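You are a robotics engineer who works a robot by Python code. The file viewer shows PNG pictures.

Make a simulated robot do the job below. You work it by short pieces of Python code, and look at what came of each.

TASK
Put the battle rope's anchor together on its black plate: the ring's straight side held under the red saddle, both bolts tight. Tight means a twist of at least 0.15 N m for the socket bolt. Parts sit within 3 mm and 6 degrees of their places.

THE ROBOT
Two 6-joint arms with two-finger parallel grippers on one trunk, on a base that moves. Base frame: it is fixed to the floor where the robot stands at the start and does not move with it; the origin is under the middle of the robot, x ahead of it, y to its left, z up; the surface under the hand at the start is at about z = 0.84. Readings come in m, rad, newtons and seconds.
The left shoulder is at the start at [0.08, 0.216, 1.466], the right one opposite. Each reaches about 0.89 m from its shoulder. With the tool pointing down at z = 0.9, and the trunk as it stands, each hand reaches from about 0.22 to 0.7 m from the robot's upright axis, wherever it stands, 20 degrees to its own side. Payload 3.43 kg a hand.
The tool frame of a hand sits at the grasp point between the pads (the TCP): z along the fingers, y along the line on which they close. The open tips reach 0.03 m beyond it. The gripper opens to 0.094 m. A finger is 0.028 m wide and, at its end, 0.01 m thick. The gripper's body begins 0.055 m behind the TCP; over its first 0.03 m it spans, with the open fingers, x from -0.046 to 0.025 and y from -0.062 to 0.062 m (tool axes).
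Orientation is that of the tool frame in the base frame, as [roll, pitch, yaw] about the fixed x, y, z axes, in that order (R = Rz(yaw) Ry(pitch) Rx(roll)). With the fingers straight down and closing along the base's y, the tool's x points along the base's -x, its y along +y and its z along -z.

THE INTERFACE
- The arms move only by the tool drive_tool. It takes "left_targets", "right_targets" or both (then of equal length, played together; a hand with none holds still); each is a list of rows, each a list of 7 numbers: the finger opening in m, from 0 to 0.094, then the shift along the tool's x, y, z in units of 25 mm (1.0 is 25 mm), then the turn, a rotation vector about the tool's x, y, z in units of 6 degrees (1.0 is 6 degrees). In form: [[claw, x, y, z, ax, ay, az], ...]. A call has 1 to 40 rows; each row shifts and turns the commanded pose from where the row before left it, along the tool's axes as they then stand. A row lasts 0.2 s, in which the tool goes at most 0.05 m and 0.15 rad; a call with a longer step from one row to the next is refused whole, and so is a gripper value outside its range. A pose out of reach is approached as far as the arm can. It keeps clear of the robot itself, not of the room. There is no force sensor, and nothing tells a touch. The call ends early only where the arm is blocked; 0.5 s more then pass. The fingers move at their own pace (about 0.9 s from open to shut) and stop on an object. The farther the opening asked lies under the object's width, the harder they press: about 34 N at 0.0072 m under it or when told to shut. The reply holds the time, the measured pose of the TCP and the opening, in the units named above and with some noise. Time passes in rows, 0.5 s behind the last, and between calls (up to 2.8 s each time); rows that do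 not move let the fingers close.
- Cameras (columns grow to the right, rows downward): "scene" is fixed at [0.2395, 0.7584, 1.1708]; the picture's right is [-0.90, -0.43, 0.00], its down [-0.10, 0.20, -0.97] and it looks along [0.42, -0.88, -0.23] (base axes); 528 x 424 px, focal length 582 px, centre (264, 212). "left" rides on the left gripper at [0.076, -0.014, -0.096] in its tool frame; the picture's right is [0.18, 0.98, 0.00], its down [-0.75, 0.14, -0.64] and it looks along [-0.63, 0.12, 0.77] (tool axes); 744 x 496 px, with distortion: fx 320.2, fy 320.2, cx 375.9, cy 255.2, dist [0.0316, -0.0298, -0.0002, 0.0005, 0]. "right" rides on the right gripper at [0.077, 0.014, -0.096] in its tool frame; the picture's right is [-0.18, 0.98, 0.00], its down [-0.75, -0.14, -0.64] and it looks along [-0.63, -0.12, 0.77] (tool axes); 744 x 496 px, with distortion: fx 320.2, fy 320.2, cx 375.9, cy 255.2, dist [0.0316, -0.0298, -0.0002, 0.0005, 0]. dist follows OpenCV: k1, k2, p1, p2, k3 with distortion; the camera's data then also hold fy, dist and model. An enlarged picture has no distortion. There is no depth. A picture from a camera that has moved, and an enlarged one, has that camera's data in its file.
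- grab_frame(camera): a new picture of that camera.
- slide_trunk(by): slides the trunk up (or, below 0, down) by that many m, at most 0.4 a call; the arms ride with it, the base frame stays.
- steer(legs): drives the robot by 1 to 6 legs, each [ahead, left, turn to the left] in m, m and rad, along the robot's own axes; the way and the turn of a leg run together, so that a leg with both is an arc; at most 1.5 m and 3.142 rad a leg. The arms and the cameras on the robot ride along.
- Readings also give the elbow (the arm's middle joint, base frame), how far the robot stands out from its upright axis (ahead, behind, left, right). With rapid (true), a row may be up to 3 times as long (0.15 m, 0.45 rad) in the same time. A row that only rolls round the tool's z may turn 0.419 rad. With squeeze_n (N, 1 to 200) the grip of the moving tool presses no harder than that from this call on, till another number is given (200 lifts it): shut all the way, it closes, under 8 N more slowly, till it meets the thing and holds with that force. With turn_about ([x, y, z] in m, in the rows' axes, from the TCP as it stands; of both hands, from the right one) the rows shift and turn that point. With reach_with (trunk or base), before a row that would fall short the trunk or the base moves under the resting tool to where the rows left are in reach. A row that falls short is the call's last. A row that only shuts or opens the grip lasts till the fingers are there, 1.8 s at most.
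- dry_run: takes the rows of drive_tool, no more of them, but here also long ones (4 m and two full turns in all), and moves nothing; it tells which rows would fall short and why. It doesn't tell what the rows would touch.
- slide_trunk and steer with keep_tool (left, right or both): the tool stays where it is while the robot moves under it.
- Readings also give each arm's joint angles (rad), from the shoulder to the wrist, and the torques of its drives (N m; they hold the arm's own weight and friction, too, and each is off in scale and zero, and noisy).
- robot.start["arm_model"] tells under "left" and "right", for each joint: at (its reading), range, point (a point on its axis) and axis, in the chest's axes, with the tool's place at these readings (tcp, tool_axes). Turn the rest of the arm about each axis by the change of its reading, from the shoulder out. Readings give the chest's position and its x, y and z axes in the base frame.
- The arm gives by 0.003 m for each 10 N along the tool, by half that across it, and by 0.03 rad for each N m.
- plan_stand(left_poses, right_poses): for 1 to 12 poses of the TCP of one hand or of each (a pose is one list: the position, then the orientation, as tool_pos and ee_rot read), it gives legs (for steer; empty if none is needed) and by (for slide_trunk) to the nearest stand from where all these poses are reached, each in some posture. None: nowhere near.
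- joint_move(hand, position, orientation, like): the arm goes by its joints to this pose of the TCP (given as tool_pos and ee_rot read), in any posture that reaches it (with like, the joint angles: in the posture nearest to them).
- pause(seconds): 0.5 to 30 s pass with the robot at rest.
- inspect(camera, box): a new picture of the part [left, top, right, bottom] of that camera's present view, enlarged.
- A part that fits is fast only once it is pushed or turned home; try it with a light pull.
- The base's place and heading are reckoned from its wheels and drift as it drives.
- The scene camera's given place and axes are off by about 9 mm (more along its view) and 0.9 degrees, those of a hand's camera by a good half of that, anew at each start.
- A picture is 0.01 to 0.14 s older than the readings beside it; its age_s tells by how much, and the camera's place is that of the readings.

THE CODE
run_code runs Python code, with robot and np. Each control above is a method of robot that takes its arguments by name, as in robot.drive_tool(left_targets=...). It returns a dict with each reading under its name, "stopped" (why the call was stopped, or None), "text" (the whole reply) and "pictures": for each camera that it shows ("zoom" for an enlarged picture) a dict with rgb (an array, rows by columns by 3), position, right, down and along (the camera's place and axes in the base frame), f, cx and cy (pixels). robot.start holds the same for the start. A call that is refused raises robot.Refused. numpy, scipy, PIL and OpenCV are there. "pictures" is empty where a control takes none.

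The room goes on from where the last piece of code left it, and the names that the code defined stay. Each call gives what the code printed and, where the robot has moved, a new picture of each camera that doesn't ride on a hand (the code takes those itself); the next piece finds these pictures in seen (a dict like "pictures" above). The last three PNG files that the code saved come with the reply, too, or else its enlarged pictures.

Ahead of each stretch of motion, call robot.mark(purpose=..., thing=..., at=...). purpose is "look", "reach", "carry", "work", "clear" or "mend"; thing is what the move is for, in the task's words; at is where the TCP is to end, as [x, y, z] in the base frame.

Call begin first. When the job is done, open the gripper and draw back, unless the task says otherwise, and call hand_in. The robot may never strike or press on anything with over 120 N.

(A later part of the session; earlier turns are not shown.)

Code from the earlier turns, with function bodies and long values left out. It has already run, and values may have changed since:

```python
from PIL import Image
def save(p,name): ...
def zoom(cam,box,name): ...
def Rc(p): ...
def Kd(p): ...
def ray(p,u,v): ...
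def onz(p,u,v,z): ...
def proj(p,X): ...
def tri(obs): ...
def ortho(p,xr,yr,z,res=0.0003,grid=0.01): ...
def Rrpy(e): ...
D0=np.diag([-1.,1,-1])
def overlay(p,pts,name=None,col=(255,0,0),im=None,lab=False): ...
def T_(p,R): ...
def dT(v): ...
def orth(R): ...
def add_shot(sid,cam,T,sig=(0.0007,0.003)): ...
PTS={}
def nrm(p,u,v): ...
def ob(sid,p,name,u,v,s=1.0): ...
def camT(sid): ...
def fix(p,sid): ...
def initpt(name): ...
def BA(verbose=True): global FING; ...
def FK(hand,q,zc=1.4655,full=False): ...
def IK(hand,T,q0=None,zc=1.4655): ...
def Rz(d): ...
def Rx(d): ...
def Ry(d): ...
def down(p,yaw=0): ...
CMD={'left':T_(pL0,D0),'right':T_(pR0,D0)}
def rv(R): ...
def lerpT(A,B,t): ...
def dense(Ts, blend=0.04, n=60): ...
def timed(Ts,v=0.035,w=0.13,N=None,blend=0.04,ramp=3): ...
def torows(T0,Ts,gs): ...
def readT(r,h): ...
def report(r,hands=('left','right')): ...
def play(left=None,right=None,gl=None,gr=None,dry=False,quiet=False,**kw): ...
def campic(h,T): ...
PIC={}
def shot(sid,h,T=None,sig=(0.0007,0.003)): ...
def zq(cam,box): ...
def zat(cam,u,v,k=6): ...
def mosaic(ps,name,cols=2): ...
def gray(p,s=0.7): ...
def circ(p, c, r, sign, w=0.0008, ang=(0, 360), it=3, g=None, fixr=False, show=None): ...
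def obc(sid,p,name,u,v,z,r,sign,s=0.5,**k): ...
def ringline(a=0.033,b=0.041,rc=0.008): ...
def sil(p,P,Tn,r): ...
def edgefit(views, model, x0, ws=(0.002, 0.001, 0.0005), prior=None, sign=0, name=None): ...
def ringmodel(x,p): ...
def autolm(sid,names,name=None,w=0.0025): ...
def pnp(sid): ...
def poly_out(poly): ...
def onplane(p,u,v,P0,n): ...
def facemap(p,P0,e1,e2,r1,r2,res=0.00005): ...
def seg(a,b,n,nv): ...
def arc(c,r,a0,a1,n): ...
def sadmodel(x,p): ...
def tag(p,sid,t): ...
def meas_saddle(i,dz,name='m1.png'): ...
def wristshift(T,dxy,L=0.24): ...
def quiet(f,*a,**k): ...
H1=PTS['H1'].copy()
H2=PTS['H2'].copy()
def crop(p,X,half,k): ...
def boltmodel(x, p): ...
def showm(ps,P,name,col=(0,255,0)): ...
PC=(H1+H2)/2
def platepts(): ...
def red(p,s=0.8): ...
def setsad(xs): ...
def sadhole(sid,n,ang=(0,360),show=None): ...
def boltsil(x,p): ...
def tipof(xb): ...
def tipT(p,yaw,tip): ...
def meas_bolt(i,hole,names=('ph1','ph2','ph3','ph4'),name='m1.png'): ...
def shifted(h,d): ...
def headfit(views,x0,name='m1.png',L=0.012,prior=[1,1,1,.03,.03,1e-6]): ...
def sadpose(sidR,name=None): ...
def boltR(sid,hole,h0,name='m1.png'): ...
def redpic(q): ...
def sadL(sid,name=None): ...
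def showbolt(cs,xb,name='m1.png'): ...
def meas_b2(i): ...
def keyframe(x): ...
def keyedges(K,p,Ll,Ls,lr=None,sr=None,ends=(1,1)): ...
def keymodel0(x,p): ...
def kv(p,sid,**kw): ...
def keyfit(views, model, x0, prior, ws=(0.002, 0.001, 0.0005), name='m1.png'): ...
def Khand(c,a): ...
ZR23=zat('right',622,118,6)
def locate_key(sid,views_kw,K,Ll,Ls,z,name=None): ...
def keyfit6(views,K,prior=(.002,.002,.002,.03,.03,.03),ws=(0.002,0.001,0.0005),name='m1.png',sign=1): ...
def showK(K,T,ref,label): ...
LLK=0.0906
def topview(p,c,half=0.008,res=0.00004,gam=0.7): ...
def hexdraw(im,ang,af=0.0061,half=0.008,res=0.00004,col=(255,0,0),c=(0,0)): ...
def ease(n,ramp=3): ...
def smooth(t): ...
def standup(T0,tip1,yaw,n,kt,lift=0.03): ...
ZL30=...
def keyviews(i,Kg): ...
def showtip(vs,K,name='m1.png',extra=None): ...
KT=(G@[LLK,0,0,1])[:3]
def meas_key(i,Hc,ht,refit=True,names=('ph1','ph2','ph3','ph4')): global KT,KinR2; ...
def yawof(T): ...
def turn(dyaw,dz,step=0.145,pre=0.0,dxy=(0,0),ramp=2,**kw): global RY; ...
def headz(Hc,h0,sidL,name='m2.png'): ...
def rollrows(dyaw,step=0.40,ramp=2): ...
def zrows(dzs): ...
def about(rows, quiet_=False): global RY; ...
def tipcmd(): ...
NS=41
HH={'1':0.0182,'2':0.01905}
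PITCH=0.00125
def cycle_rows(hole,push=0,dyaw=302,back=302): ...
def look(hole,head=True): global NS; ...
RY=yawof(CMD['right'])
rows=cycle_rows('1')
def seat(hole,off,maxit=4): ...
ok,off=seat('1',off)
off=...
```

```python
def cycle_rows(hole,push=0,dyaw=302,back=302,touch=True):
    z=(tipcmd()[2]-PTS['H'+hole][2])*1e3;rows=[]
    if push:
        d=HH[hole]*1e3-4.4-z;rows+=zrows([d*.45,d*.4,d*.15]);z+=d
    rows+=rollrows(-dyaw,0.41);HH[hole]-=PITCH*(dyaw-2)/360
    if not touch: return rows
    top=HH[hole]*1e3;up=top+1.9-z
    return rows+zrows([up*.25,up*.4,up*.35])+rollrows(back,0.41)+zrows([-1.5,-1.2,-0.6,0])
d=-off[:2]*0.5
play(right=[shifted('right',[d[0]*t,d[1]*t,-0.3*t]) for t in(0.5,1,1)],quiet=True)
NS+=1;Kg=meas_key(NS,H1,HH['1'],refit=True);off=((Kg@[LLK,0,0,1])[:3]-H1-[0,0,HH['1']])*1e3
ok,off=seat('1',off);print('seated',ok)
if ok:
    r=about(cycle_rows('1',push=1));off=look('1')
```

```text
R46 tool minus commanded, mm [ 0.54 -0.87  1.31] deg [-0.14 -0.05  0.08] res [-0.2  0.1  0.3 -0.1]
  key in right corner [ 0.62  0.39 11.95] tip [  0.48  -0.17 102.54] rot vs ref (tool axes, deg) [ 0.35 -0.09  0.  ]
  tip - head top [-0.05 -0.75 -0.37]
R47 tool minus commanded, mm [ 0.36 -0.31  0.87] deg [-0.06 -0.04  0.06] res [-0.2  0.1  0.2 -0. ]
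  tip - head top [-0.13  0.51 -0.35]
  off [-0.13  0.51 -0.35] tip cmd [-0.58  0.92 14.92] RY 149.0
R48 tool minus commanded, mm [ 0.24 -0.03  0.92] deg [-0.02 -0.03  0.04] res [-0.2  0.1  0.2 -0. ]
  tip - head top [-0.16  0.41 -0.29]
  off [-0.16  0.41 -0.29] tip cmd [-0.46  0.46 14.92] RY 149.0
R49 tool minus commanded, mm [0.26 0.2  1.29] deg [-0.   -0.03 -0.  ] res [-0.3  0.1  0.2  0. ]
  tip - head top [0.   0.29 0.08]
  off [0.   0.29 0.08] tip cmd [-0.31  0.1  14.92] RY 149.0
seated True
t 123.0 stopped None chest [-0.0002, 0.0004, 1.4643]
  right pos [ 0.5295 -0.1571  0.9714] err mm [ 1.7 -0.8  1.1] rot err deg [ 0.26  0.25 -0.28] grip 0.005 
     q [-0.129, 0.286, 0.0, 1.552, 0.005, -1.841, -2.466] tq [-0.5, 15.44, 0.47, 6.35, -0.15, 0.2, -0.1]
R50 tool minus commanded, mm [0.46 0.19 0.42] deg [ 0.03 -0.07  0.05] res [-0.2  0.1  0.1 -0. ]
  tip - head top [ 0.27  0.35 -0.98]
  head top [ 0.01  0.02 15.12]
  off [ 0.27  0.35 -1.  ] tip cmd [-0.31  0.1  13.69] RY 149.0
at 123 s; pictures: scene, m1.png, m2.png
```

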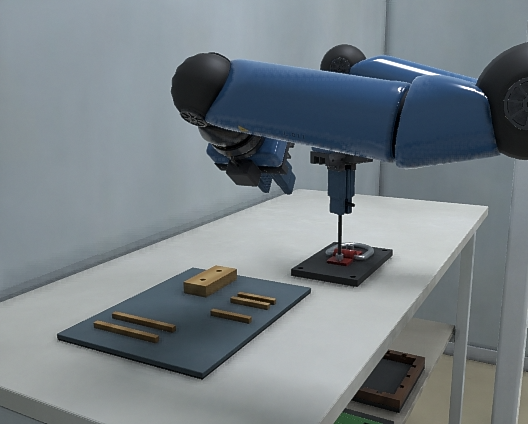

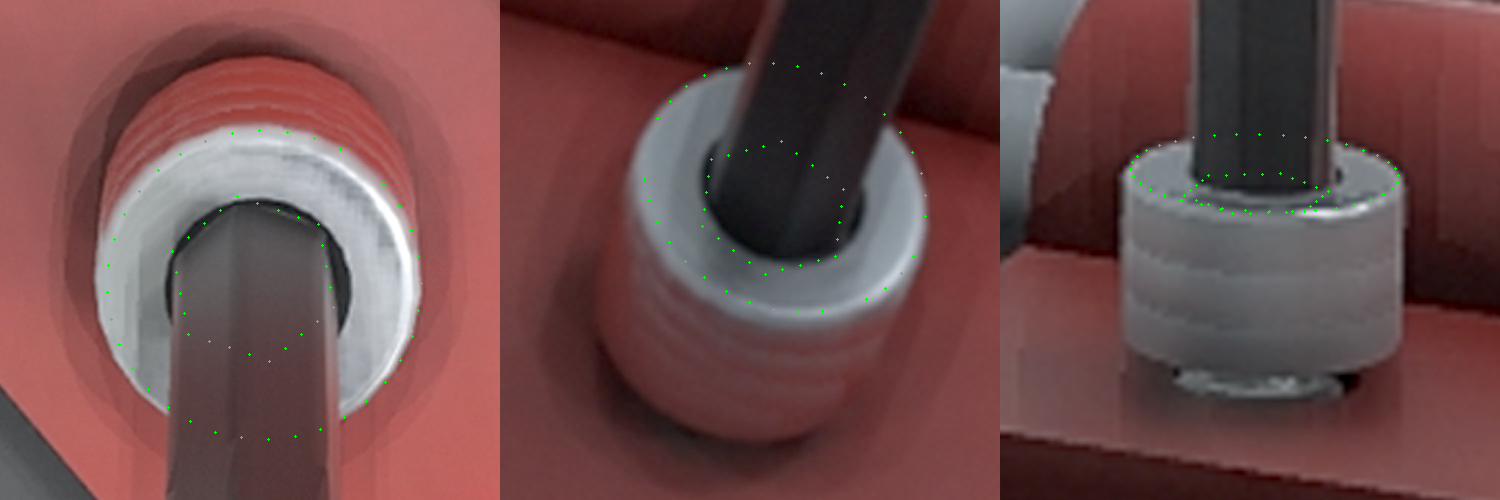

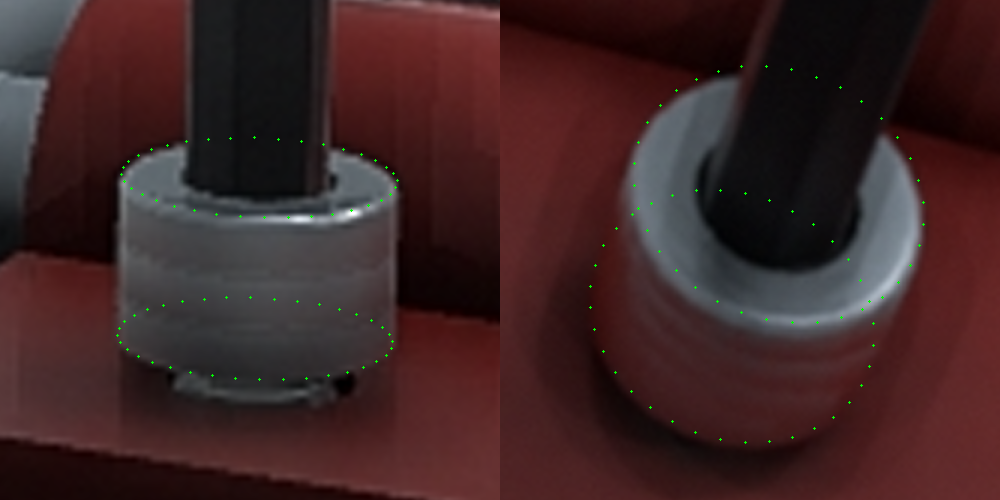

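```python
sid=f'R{NS}';top=H2+[0,0,HH['2']];z=zat('right',*proj(fix(PIC[sid],sid),top)[0],6);q=fix(z,sid)
a=topview(q,top,gam=1.6);zl=zat('left',*proj(fix(PIC[f'L{NS}'],f'L{NS}'),top)[0],6);b=topview(fix(zl,f'L{NS}'),top,gam=1.0)
c=topview(fix(ZL30,'L30'),top,gam=1.0);d_=topview(fix(ZR23,'R23'),top,gam=1.0)
Image.fromarray(np.vstack([np.hstack([a,b,c,d_]),np.hstack([hexdraw(i.copy(),50) for i in(a,b,c,d_)])])).save('m1.png')
```

```text
at 123 s; pictures: m1.png
```

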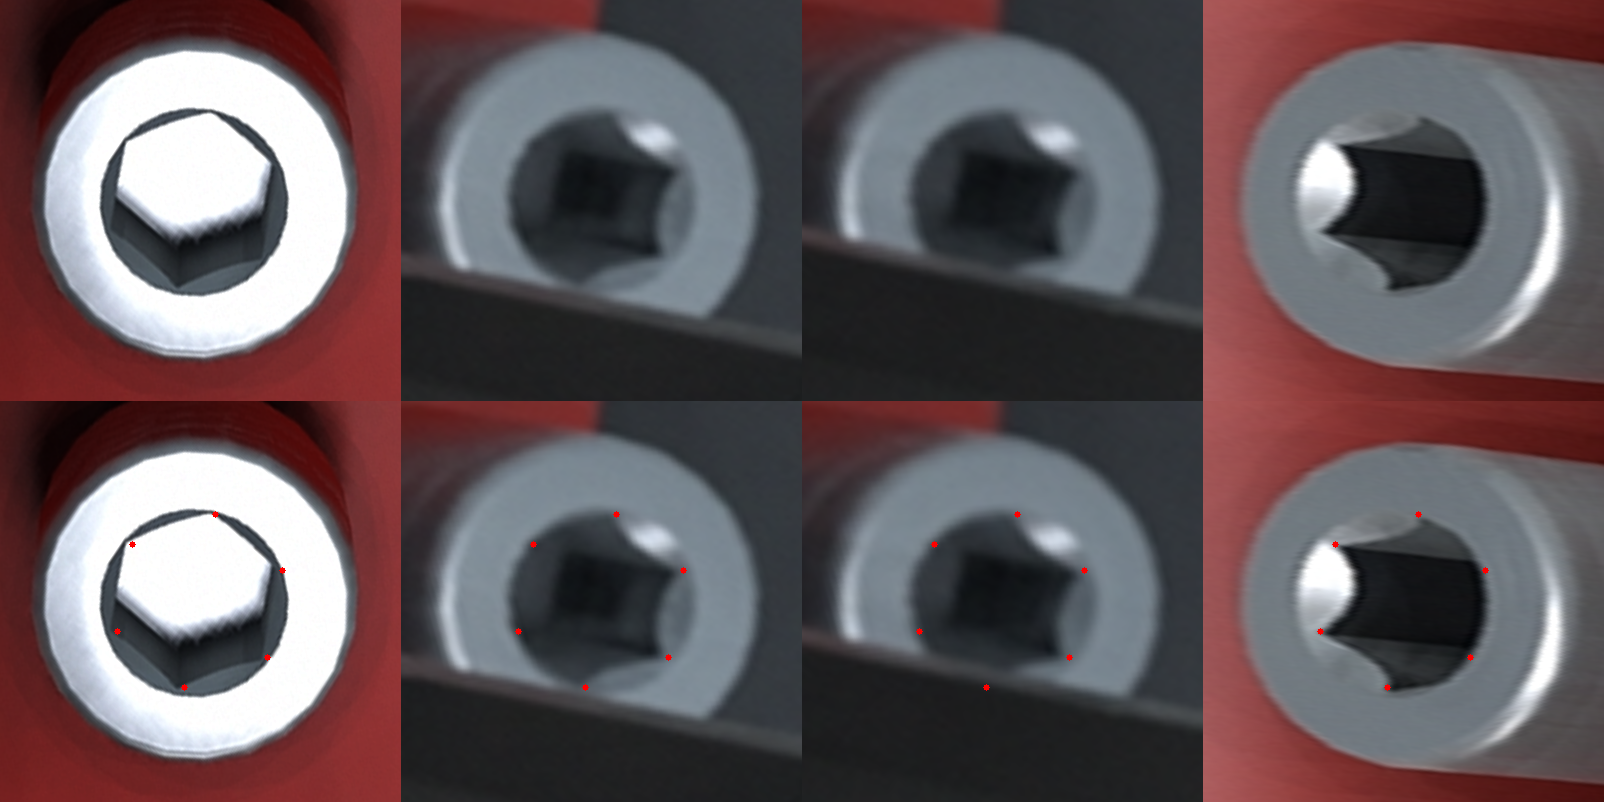

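```python
def transfer_rows(hfrom,hto,yaw0,yaw1,z0,dxy):
    # from the tip at z0 (mm over the plate) in one socket to a light touch on the other head
    p0=tipcmd().copy();p0[2]=PTS['H'+hfrom][2]+z0*1e-3;zt=max(HH['1'],HH['2'],0.0163)+0.004
    pe=PTS['H'+hto]+[dxy[0]*1e-3,dxy[1]*1e-3,0];zp=PTS['H'+hto][2]
    rows=[];R=Rz(yaw0)@D0;p=p0.copy();y=yaw0
    def step(pn,dy):
        nonlocal R,p,y
        s=R.T@(pn-p)/0.025;rows.append([0.]+[float(v) for v in s]+[0,0,float(-dy/6)]);y+=dy;R=Rz(y)@D0;p=pn.copy()
    up=zp+zt-p0[2]
    for f in(.2,.55,.85): step(p0+[0,0,up*f],0)
    for f in(.12,.36,.64,.88,1):
        pn=p0+(pe-p0)*f;pn[2]=zp+zt;step(pn,8.)
    rows+=rollrows(yaw1-y,0.41,ramp=1.5)
    dn=(HH[hto]-0.0014-zt)*1e3
    return rows+zrows([dn*.4,dn*.35,dn*.18,dn*.07,0])
r=about(cycle_rows('1',push=1,touch=False));Y1=RY
robot.mark(purpose='carry',thing='hex key',at=list(map(float,H2+[0,0,HH['2']+KT[2]])))
rows=transfer_rows('1','2',RY,168.5,(tipcmd()[2]-H1[2])*1e3,(-0.4,0.1));print(len(rows))
r=about(rows);off=look('2',head=False);HH['1']=headz(H1,HH['1'],f'L{NS}')
```

```text
t 127.0 stopped None chest [0.001, 0.0011, 1.4648]
  right pos [ 0.529  -0.1566  0.9671] err mm [ 1.1  0.3 -0.3] rot err deg [ 0.44 -0.16 -0.07] grip 0.005 
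     q [-0.126, 0.276, 0.0, 1.557, 0.007, -1.827, 2.8] tq [0.15, 16.2, 0.29, 6.59, -0.08, -0.34, -0.2]
27
t 132.5 stopped None chest [0.0006, 0.0009, 1.4648]
  right pos [ 0.5253 -0.2061  0.9749] err mm [0.5 0.2 0.6] rot err deg [ 0.23 -0.17 -0.3 ] grip 0.005 
     q [-0.019, 0.264, 0.0, 1.597, 0.003, -1.857, -2.915] tq [0.64, 15.83, 0.66, 6.55, 0.01, -0.1, 0.0]
R51 tool minus commanded, mm [ 0.41 -0.18  0.07] deg [ 0.16 -0.11 -0.06] res [ 0.2  0.2  0.7 -0.2 -1.1 -0.3 -0.2  0.4]
  tip - head top [ 0.21  0.21 -1.33]
  off [ 0.21  0.21 -1.33] tip cmd [-0.4   0.1  17.65] RY 168.50000000000003
  head top [-0.05  0.03 13.71]
at 133 s; pictures: scene, m1.png, m2.png
```

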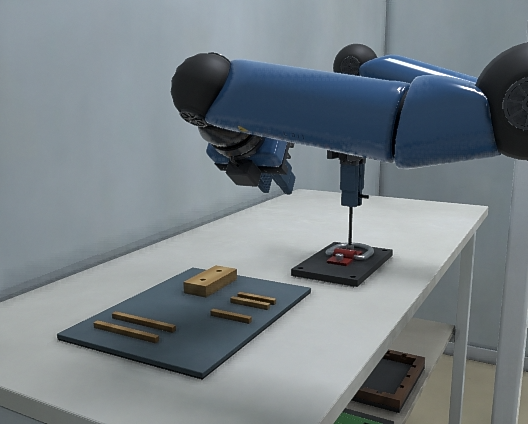

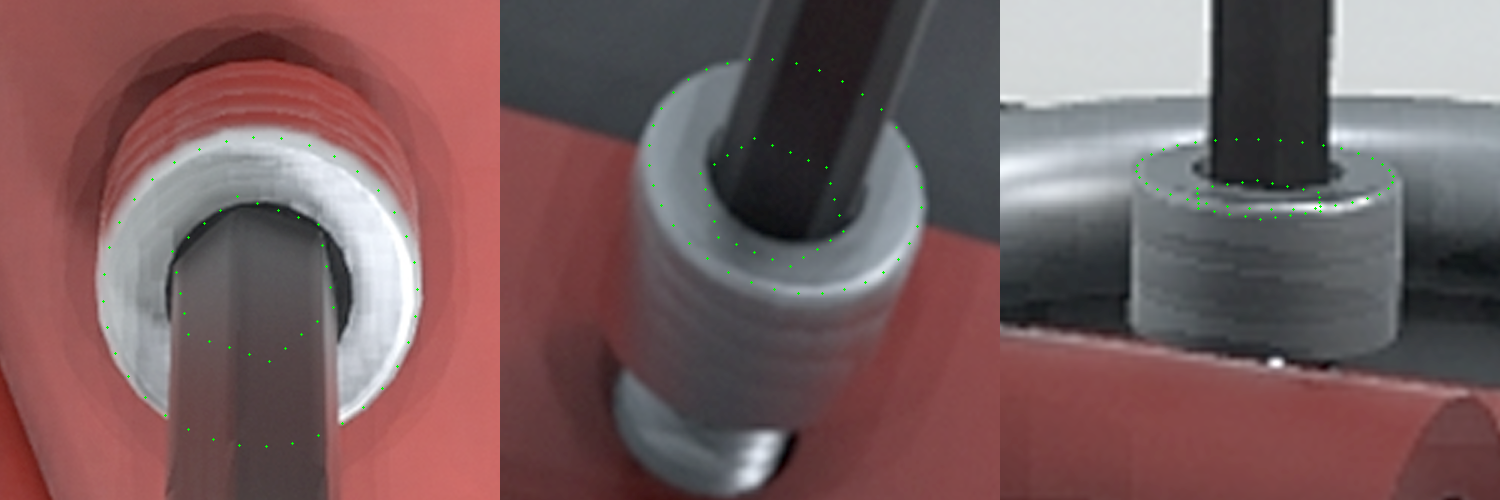

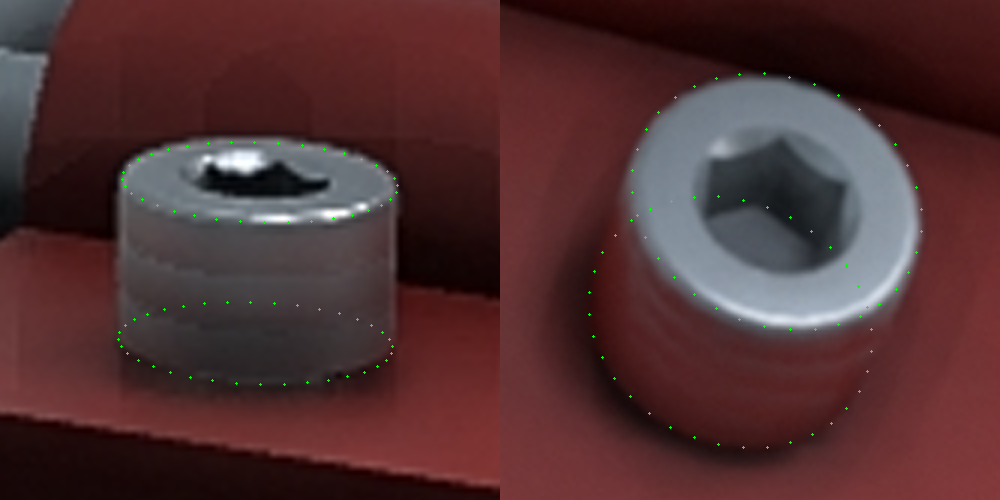

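```python
HH['1']=0.0139
robot.mark(purpose='work',thing='first bolt',at=list(map(float,H2+[0,0,0.009+KT[2]])))
def seat(hole,off,maxit=4):
    def good(o): d=np.hypot(o[0]-0.05,o[1]-0.12);return d<0.33 and o[2]<0.2 or (d<0.5 and o[2]<-0.25) or o[2]<-0.8
    for k in range(maxit):
        if good(off): return True,off
        d=-(off[:2]-[0.05,0.12])*0.75;dz=0. if off[2]<0.3 else -min(off[2],0.8)
        play(right=[shifted('right',[d[0]*t,d[1]*t,dz*t]) for t in(0.4,0.8,1,1)],quiet=True)
        off=look(hole,head=False)
    return good(off),off
rows=cycle_rows('2',push=1,dyaw=336);rows[0][3]+=0.4/25;rows[-7][3]+=0;print(len(rows))
k=[i for i,w in enumerate(rows) if w[3]<0][0];rows[k][3]-=0.4/25
r=about(rows);off=look('2')
```

```text
42
Traceback (most recent call last):
  File "code86", line 14, in <module>
    r=about(rows);off=look('2')
  File "code75", line 10, in about
    r=robot.drive_tool(right_targets=rows,turn_about=list(map(float,KT)))
Refused: the rows must be a list of 1 to 40 entries
at 133 s; pictures: none, as the robot has not moved
```

```python
HH['2']=0.01905
def cycle_rows(hole,push=0,dyaw=302,back=302,touch=True,depth=4.4):
    z=(tipcmd()[2]-PTS['H'+hole][2])*1e3;rows=[]
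    if push:
        d=HH[hole]*1e3-depth-z;rows+=zrows([d*.45,d*.4,d*.15]);z+=d
    rows+=rollrows(-dyaw,0.415,ramp=1.6);HH[hole]-=PITCH*(dyaw-2)/360
    if not touch: return rows
    top=HH[hole]*1e3;up=top+1.9-z
    return rows+zrows([up*.25,up*.4,up*.35])+rollrows(back,0.415,ramp=1.5)+zrows([-1.5,-1.2,-0.6,0])
rows=cycle_rows('2',push=1,dyaw=336,depth=4.8);print(len(rows))
if len(rows)>40: about(rows[:19]);rows=rows[19:]
r=about(rows);off=look('2')
```

```text
40
t 140.6 stopped None chest [0.0005, 0.001, 1.4649]
  right pos [ 0.526  -0.2055  0.9756] err mm [1.1 0.5 2.5] rot err deg [-0.06  0.07 -0.39] grip 0.005 
     q [-0.023, 0.267, 0.0, 1.592, 0.0, -1.859, -2.32] tq [0.06, 15.86, 0.74, 6.82, -0.02, -0.07, -0.06]
R52 tool minus commanded, mm [ 0.59 -0.17  1.3 ] deg [ 0.02 -0.08 -0.18] res [-0.4  0.   0.3  0. ]
  tip - head top [ 0.33 -0.04 -0.1 ]
  head top [ 0.1  0.  17.5]
  off [ 0.33 -0.04  0.29] tip cmd [-0.4   0.1  16.49] RY 134.49999999999994
at 141 s; pictures: scene, m1.png, m2.png
```

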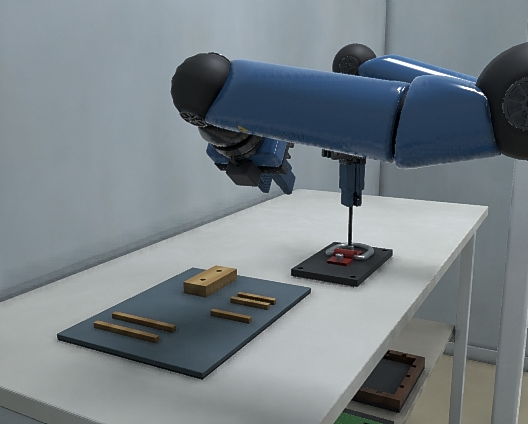

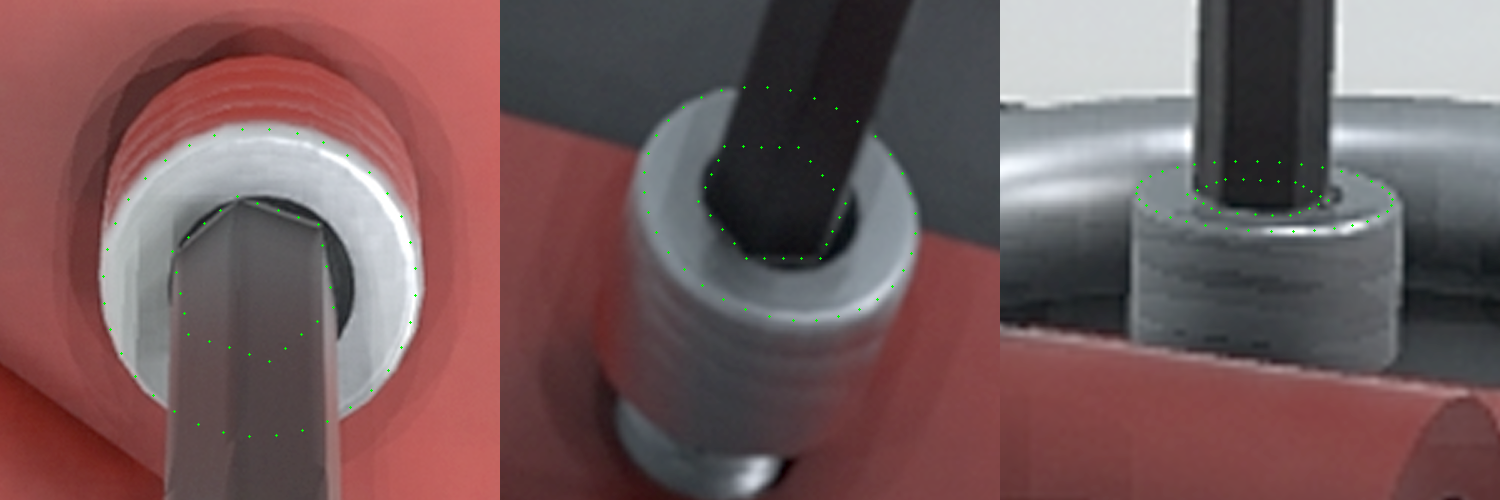

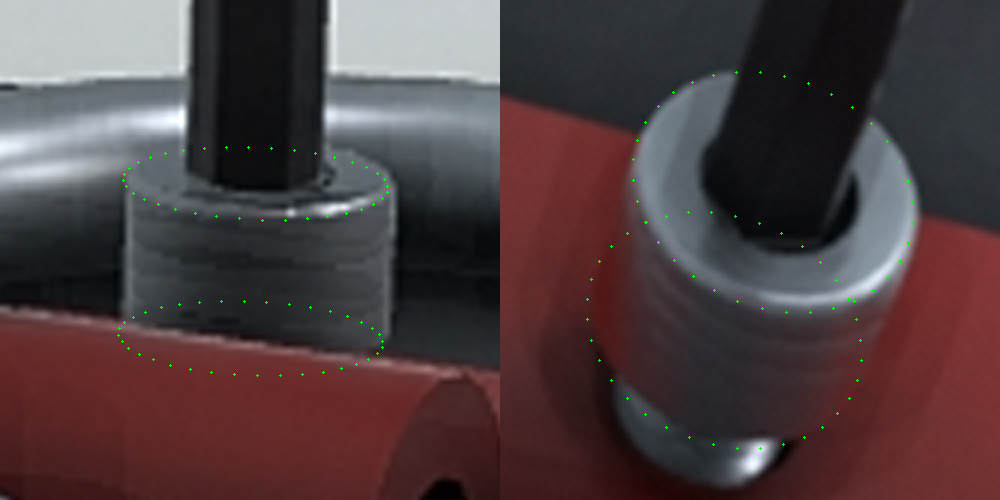

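```python
HH['2']=0.01792;off=np.array([0.45,0.15,-0.1])
for k in range(2):
    ok,off=seat('2',off);print('seated',ok)
    if not ok: break
    r=about(cycle_rows('2',push=1));off=look('2',head=False)
    if r['stopped']: break
print(HH)
```

```text
R53 tool minus commanded, mm [0.47 0.03 1.16] deg [ 0.03 -0.06 -0.19] res [-0.4  0.   0.2  0.1]
  tip - head top [-0.11  0.16 -0.27]
  off [-0.11  0.16 -0.27] tip cmd [-0.7   0.08 16.49] RY 134.49999999999994
seated True
t 149.6 stopped None chest [0.0005, 0.0009, 1.4648]
  right pos [ 0.5272 -0.2045  0.9724] err mm [2.6 1.5 0.3] rot err deg [-0.06  0.23 -0.39] grip 0.005 
     q [-0.023, 0.267, 0.0, 1.583, -0.002, -1.854, -2.32] tq [0.27, 15.92, 1.24, 6.69, 0.03, 0.18, -0.05]
R54 tool minus commanded, mm [ 0.68  0.08 -0.26] deg [-0.04 -0.05 -0.18] res [-0.1 -0.2 -0.   0.1]
  tip - head top [ 0.08  0.09 -1.66]
  off [ 0.08  0.09 -1.66] tip cmd [-0.7   0.08 15.48] RY 134.4999999999999
seated True
t 157.4 stopped None chest [0.0006, 0.0011, 1.4649]
  right pos [ 0.5262 -0.2063  0.9709] err mm [ 1.6 -0.3 -0.1] rot err deg [-0.11 -0.06 -0.28] grip 0.005 
     q [-0.021, 0.262, 0.0, 1.59, 0.0, -1.85, -2.321] tq [0.08, 14.78, -0.2, 6.61, -0.1, -0.48, 0.0]
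R55 tool minus commanded, mm [0.42 0.09 0.45] deg [-0.05 -0.16 -0.14] res [ 0.8  1.2  0.6 -0.2 -4.2 -0.9]
  tip - head top [ 0.    0.08 -0.95]
  off [ 0.    0.08 -0.95] tip cmd [-0.7   0.08 14.44] RY 134.49999999999983
{'1': 0.0139, '2': 0.015836666666666666}
at 157 s; pictures: scene, m1.png
```

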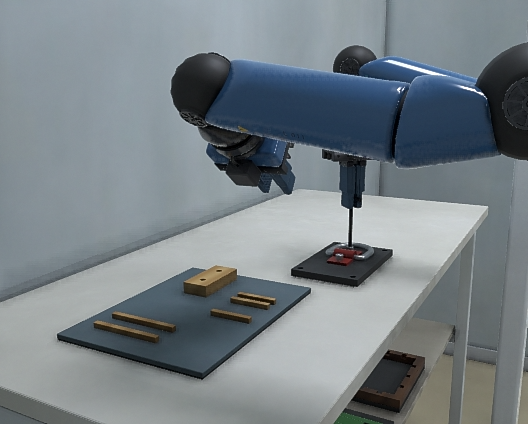

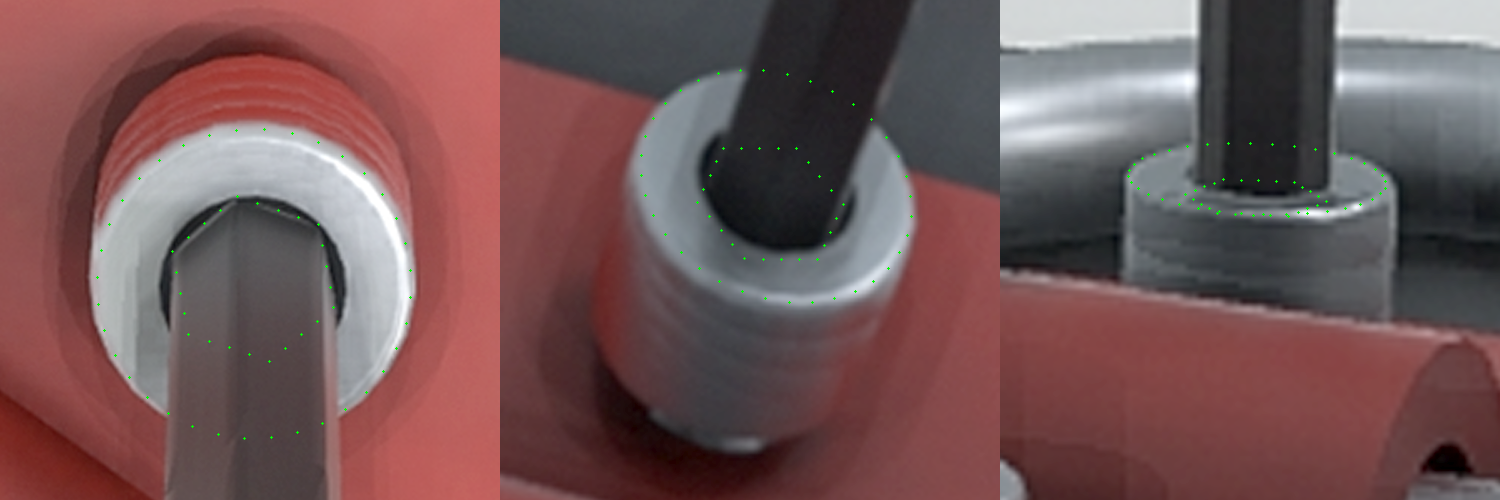

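```python
for k in range(2):
    ok,off=seat('2',off);print('seated',ok)
    if not ok: break
    r=about(cycle_rows('2',push=1));off=look('2',head=False)
    if r['stopped']: break
print(HH)
save(zat('left',*proj(fix(PIC[f'L{NS}'],f'L{NS}'),PC+[0,0,0.01])[0],6),'m2.png')
```

```text
seated True
t 165.3 stopped None chest [0.0012, 0.0, 1.4639]
  right pos [ 0.5273 -0.2057  0.9698] err mm [ 2.7  0.3 -0.2] rot err deg [ 0.06  0.27 -0.39] grip 0.005 
     q [-0.021, 0.269, 0.0, 1.578, 0.002, -1.85, -2.32] tq [0.3, 15.0, 0.78, 6.34, -0.1, 0.28, 0.01]
R56 tool minus commanded, mm [ 0.64 -0.03  0.41] deg [-0.01 -0.07 -0.2 ] res [-0.3 -0.1  0.1  0.1]
  tip - head top [ 0.05  0.03 -0.98]
  off [ 0.05  0.03 -0.98] tip cmd [-0.7   0.08 13.39] RY 134.49999999999977
seated True
t 173.3 stopped None chest [0.0009, 0.0002, 1.4639]
  right pos [ 0.5273 -0.2052  0.9701] err mm [2.7 0.8 1.1] rot err deg [-0.02 -0.15 -0.11] grip 0.005 
     q [-0.021, 0.265, 0.0, 1.58, 0.002, -1.845, -2.323] tq [0.02, 12.67, 0.47, 5.1, 0.0, -0.21, -0.08]
R57 tool minus commanded, mm [0.91 0.29 1.57] deg [ 0.17 -0.19  0.01] res [-0.4  0.3  0.1 -0.1]
  tip - head top [0.55 0.67 0.18]
  off [0.55 0.67 0.18] tip cmd [-0.7   0.08 12.35] RY 134.49999999999972
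{'1': 0.0139, '2': 0.013753333333333333}
at 173 s; pictures: scene, m1.png, m2.png
```

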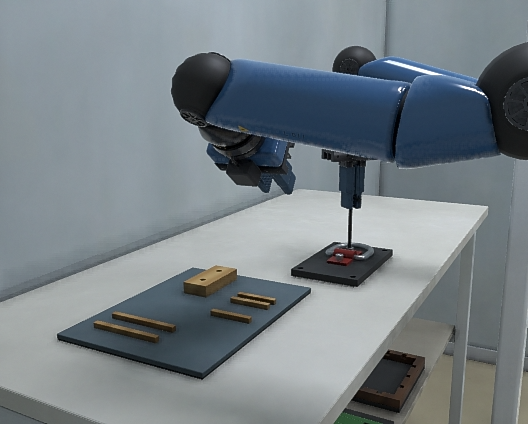

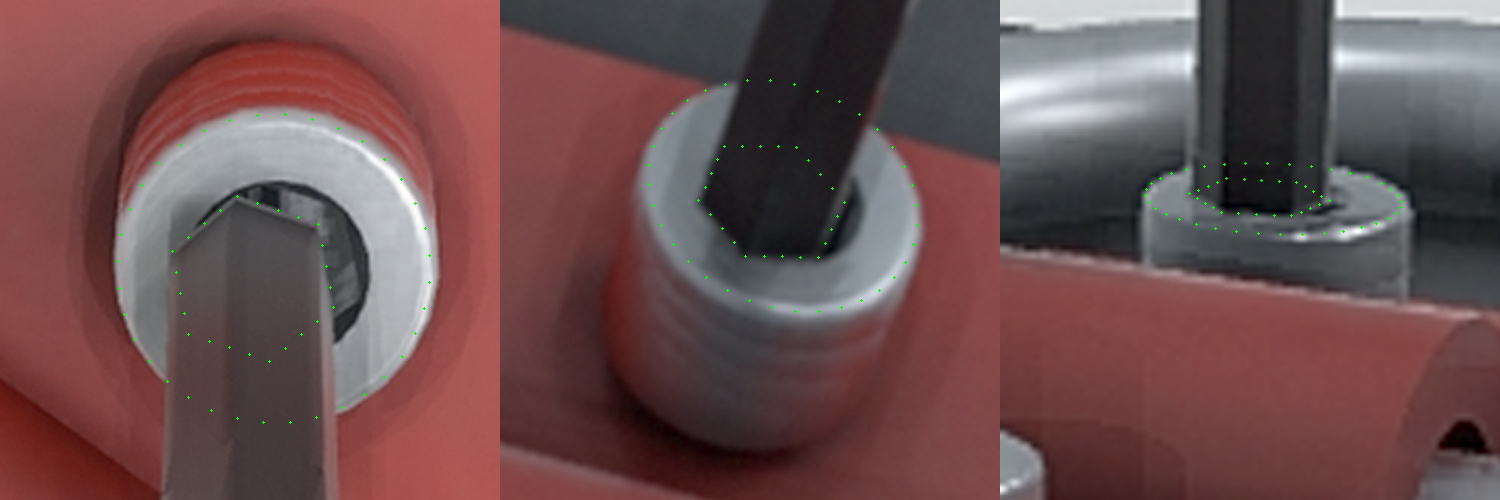

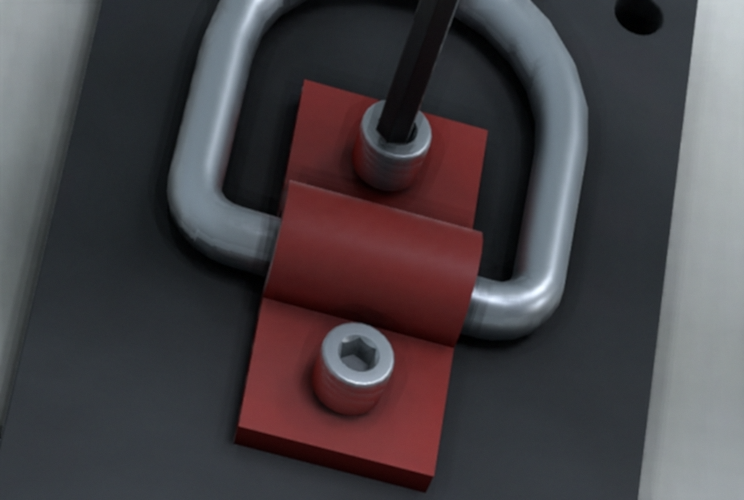

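```python
off=off+[0.15,0.15,0]
ok,off=seat('2',off);print('seated',ok)
def tq(r):
    T=readT(r,'right');e=np.degrees(rv(T[:3,:3]@CMD['right'][:3,:3].T))[2]
    print('   yaw %.1f  wrist torque %.2f  grip %.1f  lag %.2f deg  other'%(RY,r['right_joint torques'][6],r['right_grip_width']*1e3,e),r['right_joint torques'][:6]);return r['right_joint torques'][6]
def creep(step,nmax,thr=0.10,ymin=-167):
    for k in range(nmax):
        if RY-step<ymin: print('end of wrist range');return False
        r=quiet(about,[[0.,0,0,0,0,0,step/12.]]*2)
        t=tq(r)
        if t>thr or r['right_grip_width']>0.0054 or r['stopped']: print(r['stopped']);return True
    return False
if ok:
    r=about(cycle_rows('2',push=1,dyaw=150,touch=False,depth=4.7));tq(r)
    hit=creep(14,10)
    NS+=1;Kg=meas_key(NS,H2,0.013,refit=False)
```

```text
R58 tool minus commanded, mm [0.78 0.15 0.24] deg [ 0.08 -0.13  0.03] res [-0.1  0.1 -0.  -0.1]
  tip - head top [-0.19 -0.16 -1.16]
  off [-0.19 -0.16 -1.16] tip cmd [-1.19 -0.45 12.35] RY 134.49999999999972
seated True
t 176.9 stopped None chest [0.0012, -0.0004, 1.4656]
  right pos [ 0.5269 -0.2062  0.9656] err mm [ 1.7  0.7 -0.1] rot err deg [ 0.12 -0.33 -0.12] grip 0.005 
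     q [-0.021, 0.257, 0.0, 1.578, 0.002, -1.829, 0.291] tq [0.72, 15.27, 0.28, 6.81, -0.08, -0.65, -0.04]
   yaw -15.5  wrist torque -0.04  grip 5.0  lag -0.12 deg  other [0.72, 15.27, 0.28, 6.81, -0.08, -0.65]
   yaw -29.5  wrist torque -0.07  grip 5.0  lag -0.38 deg  other [-0.01, 16.36, 0.64, 6.47, -0.4, -0.15]
   yaw -43.5  wrist torque -0.04  grip 5.0  lag -0.25 deg  other [0.66, 16.44, -0.11, 7.1, -0.26, 0.27]
   yaw -57.5  wrist torque 0.00  grip 5.0  lag -0.29 deg  other [0.43, 17.02, 0.26, 6.85, -0.11, 0.11]
   yaw -71.5  wrist torque -0.07  grip 5.0  lag -0.15 deg  other [0.37, 15.93, 0.48, 6.55, 0.07, -0.28]
   yaw -85.5  wrist torque -0.03  grip 5.0  lag 0.10 deg  other [1.37, 15.18, 0.53, 6.98, -0.32, -0.08]
   yaw -99.5  wrist torque -0.01  grip 5.0  lag -0.40 deg  other [1.11, 16.55, 0.45, 7.55, -0.64, -0.14]
   yaw -113.5  wrist torque 0.00  grip 5.0  lag 0.02 deg  other [0.86, 15.52, 0.64, 6.93, -0.67, 0.06]
   yaw -127.5  wrist torque -0.05  grip 5.0  lag -0.02 deg  other [0.18, 16.4, 0.65, 6.48, -0.53, -0.46]
   yaw -141.5  wrist torque 0.11  grip 5.0  lag 0.17 deg  other [1.38, 15.54, 0.74, 6.58, -0.5, -0.2]
None
R59 tool minus commanded, mm [0.79 0.25 0.31] deg [ 0.12 -0.05  0.49] res [ 0.1 -0.3 -0.1  0.3]
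  tip - head top [-0.33  0.02 -3.63]
at 184 s; pictures: scene, m1.png
```

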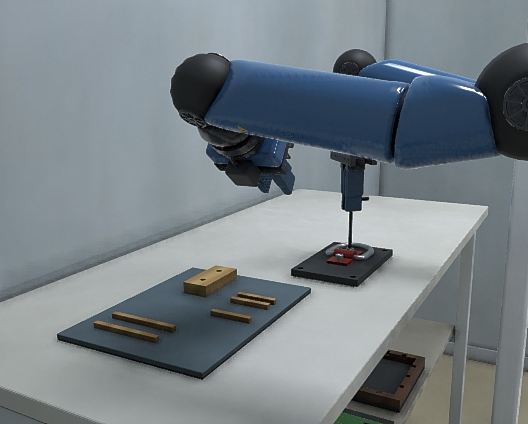

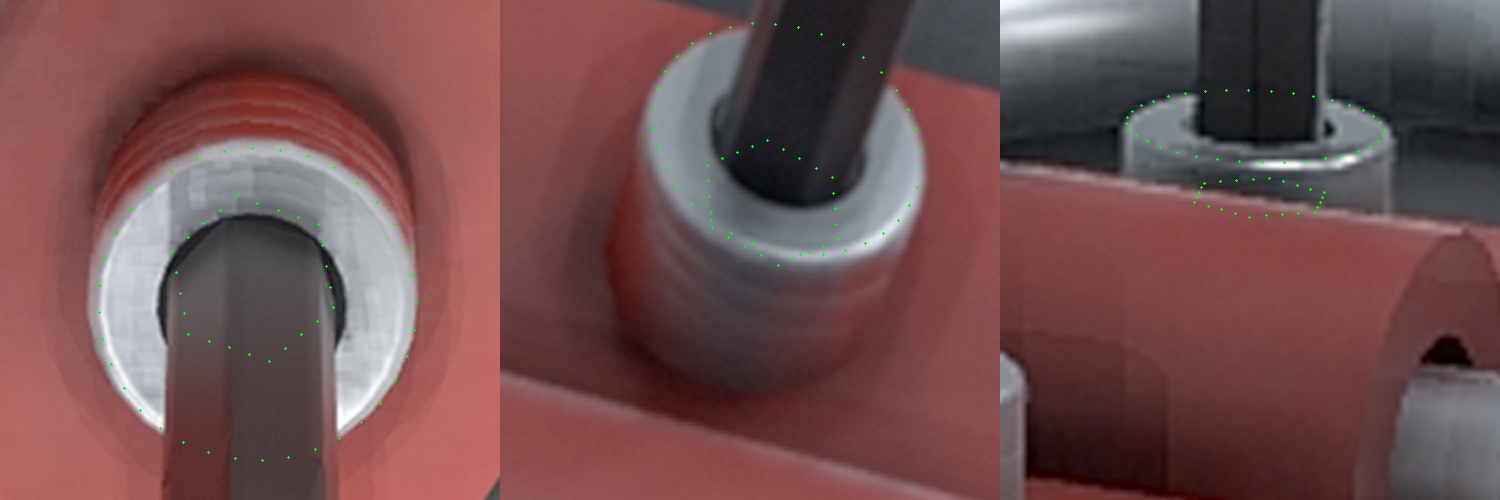

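```python
hit=creep(6,4,thr=0.30,ymin=-169)
NS+=1;Kg=meas_key(NS,H2,0.013,refit=False)
```

```text
yaw -147.5  wrist torque 0.24  grip 5.4  lag 0.56 deg  other [0.45, 15.44, 1.04, 6.77, -0.5, 0.21]
   yaw -153.5  wrist torque 0.30  grip 5.5  lag 0.60 deg  other [0.91, 14.82, 1.13, 6.32, -0.41, 0.27]
None
R60 tool minus commanded, mm [0.57 0.39 0.21] deg [ 0.1  -0.    0.86] res [ 0.3 -0.7 -0.6  0.3  0.2  0.4]
  tip - head top [-0.62  0.12 -3.74]
at 185 s; pictures: scene, m1.png
```

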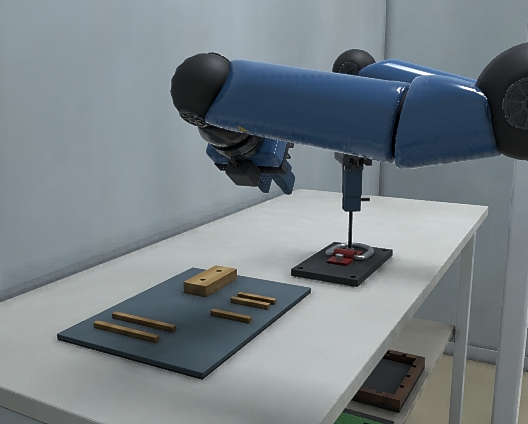

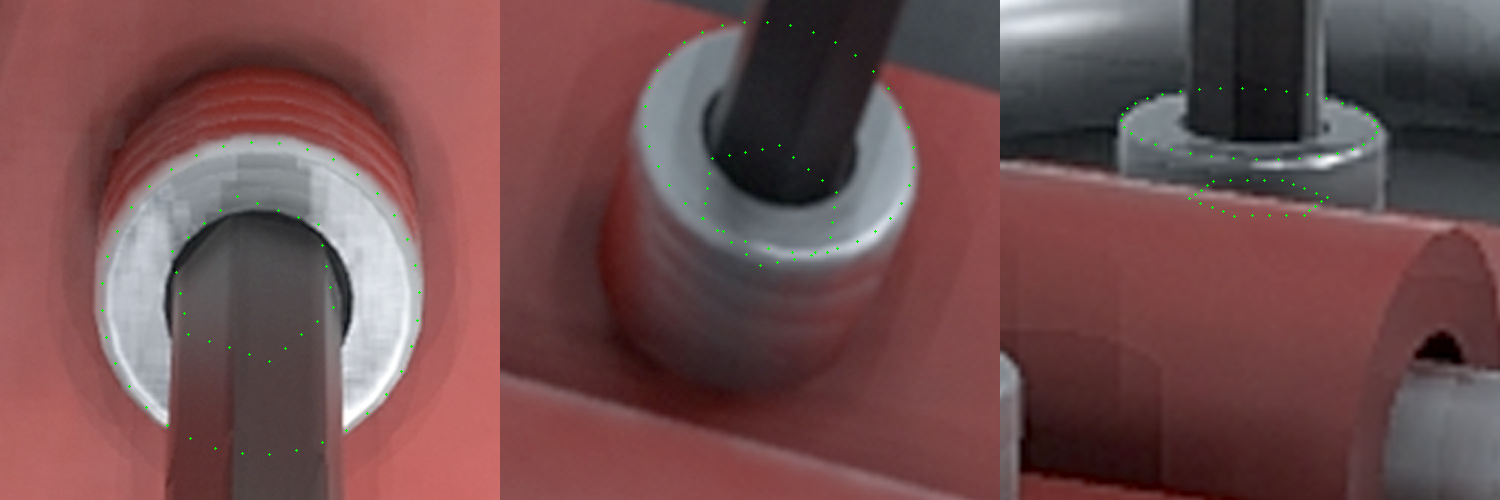

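```python
HH['2']=0.013
r=quiet(about,[[0.,0,0,0,0,0,-2.5/6]]*2);tq(r)
robot.mark(purpose='carry',thing='hex key',at=list(map(float,H1+[0,0,HH['1']+KT[2]])))
rows=transfer_rows('2','1',RY,149,(tipcmd()[2]-H2[2])*1e3,(-0.6,0.1));print(len(rows))
r=about(rows);off=look('1',head=False)
save(zat('left',*proj(fix(PIC[f'L{NS}'],f'L{NS}'),PC+[0,0,0.01])[0],6),'m2.png')
```

```text
yaw -148.5  wrist torque -0.12  grip 5.4  lag -0.33 deg  other [0.96, 14.35, 0.6, 6.75, -0.31, -0.22]
26
t 191.3 stopped None chest [0.0008, -0.0, 1.4641]
  right pos [ 0.5278 -0.1558  0.9691] err mm [ 0.2  0.5 -0. ] rot err deg [ 0.15 -0.16 -0.34] grip 0.0054 
     q [-0.131, 0.281, 0.0, 1.557, 0.003, -1.836, -2.464] tq [0.33, 16.56, 0.53, 6.56, -0.17, 0.0, -0.02]
R61 tool minus commanded, mm [0.44 0.41 0.08] deg [ 0.05 -0.06 -0.04] res [-0.1 -0.  -0.   0. ]
  tip - head top [-0.06  0.61 -1.32]
  off [-0.06  0.61 -1.32] tip cmd [-0.6  0.1 12.5] RY 149.0
at 191 s; pictures: scene, m1.png, m2.png
```

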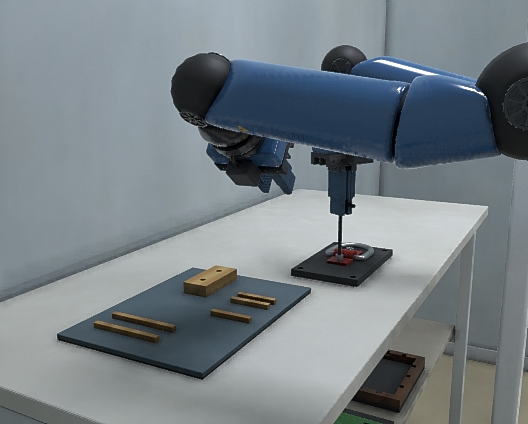

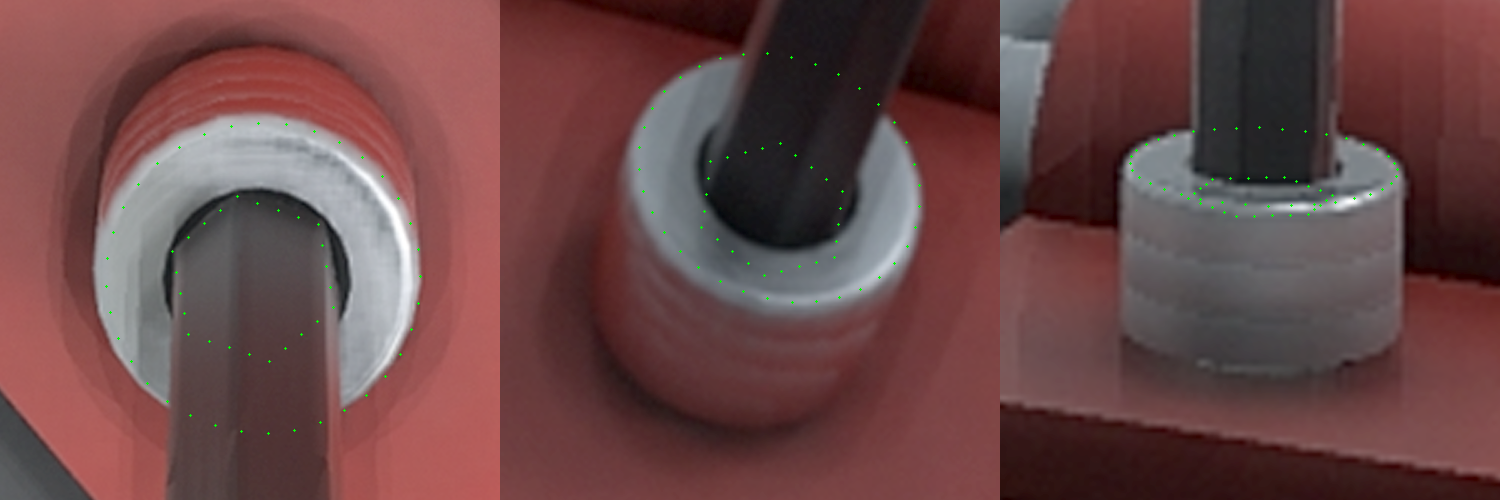

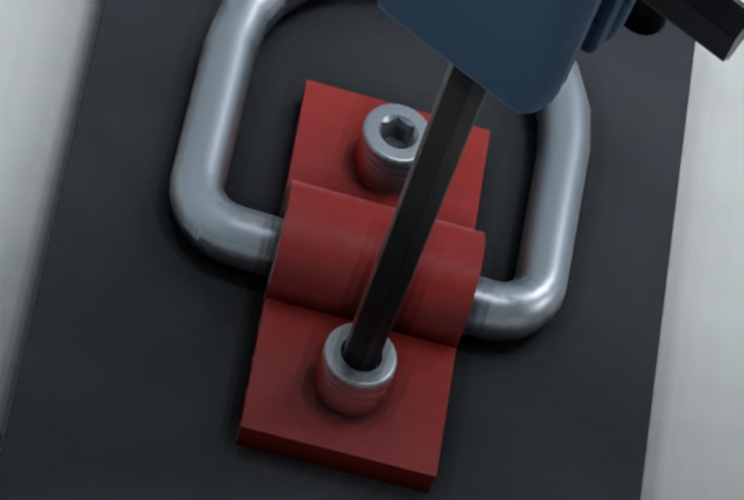

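```python
robot.mark(purpose='work',thing='second bolt',at=list(map(float,H1+[0,0,0.009+KT[2]])))
def creep(step,nmax,thr=0.10,ymin=-167):
    for k in range(nmax):
        if RY-step<ymin: print('end of wrist range');return False
        r=quiet(about,[[0.,0,0,0,0,0,step/12.]]*2)
        t=tq(r)
        if t>thr or r['right_grip_width']>0.0062 or r['stopped']: print(r['stopped']);return True
    return False
r=about(cycle_rows('1',push=1,dyaw=255,touch=False,depth=4.9));t=tq(r)
hit=t>0.1 or creep(14,5,thr=0.09,ymin=-163.5)
NS+=1;Kg=meas_key(NS,H1,0.013,refit=False)
```

```text
t 194.9 stopped None chest [0.001, 0.0001, 1.4642]
  right pos [ 0.5295 -0.1575  0.9639] err mm [ 1.5 -0.4 -1.7] rot err deg [-0.14  0.14 -0.38] grip 0.0054 
     q [-0.129, 0.283, 0.0, 1.543, 0.0, -1.826, 1.986] tq [-0.16, 16.1, 0.9, 7.03, -0.3, 0.4, -0.06]
   yaw -106.0  wrist torque -0.06  grip 5.4  lag -0.38 deg  other [-0.16, 16.1, 0.9, 7.03, -0.3, 0.4]
   yaw -120.0  wrist torque -0.06  grip 5.4  lag -0.24 deg  other [0.21, 17.66, 0.7, 7.09, -0.02, 0.11]
   yaw -134.0  wrist torque -0.06  grip 5.4  lag 0.01 deg  other [0.62, 16.58, 0.77, 6.89, -0.27, 0.2]
   yaw -148.0  wrist torque -0.04  grip 5.4  lag -0.26 deg  other [0.63, 16.53, 0.17, 6.52, -0.51, 0.11]
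   yaw -162.0  wrist torque 0.11  grip 5.4  lag 0.05 deg  other [0.57, 17.58, 0.44, 6.4, 0.11, -0.08]
None
R62 tool minus commanded, mm [ 0.3   0.03 -0.15] deg [-0.15 -0.06  0.3 ] res [-0.3  0.3  0.1 -0.5 -0.2  0.6  0.5 -0.5]
  tip - head top [-0.19 -0.13 -4.14]
at 198 s; pictures: scene, m1.png
```

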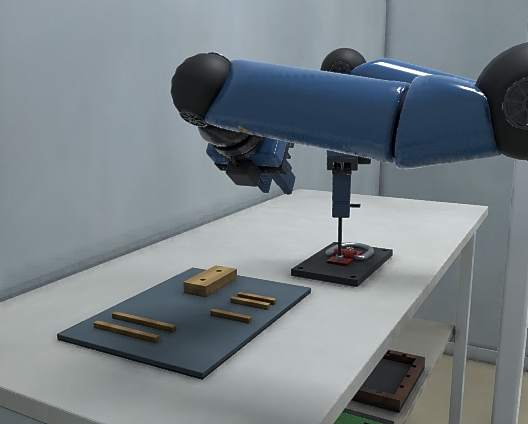

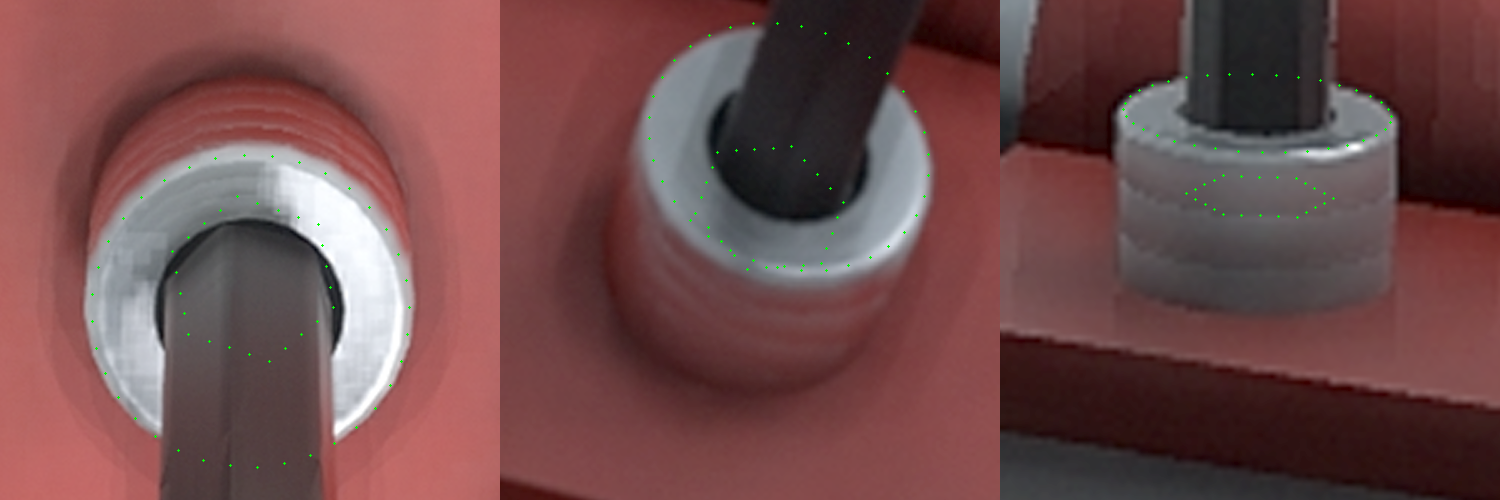

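```python
HH['1']=0.013
z=(tipcmd()[2]-H1[2])*1e3;up=13+1.9-z
rows=[[0.,0,0,0,0,0,-2.5/6]]+zrows([up*.25,up*.4,up*.35])+rollrows(181,0.415,ramp=1.5)+zrows([-1.5,-1.2,-0.6,0])
r=about(rows);off=look('1',head=False)
```

```text
t 201.6 stopped None chest [0.0008, -0.0008, 1.4632]
  right pos [ 0.5292 -0.1558  0.9679] err mm [ 0.6  0.4 -0.3] rot err deg [-0.01 -0.07 -0.38] grip 0.0054 
     q [-0.133, 0.284, 0.0, 1.548, 0.0, -1.833, -0.237] tq [0.73, 15.59, 0.62, 6.47, 0.09, -0.23, -0.03]
R63 tool minus commanded, mm [0.82 0.22 0.03] deg [-0.05  0.   -0.16] res [-0.  -0.6 -0.2  0.1  0.2  0.5]
  tip - head top [ 0.21  0.23 -1.37]
  off [ 0.21  0.23 -1.37] tip cmd [-0.6  0.1 11.6] RY 21.50000000000004
at 202 s; pictures: scene, m1.png
```

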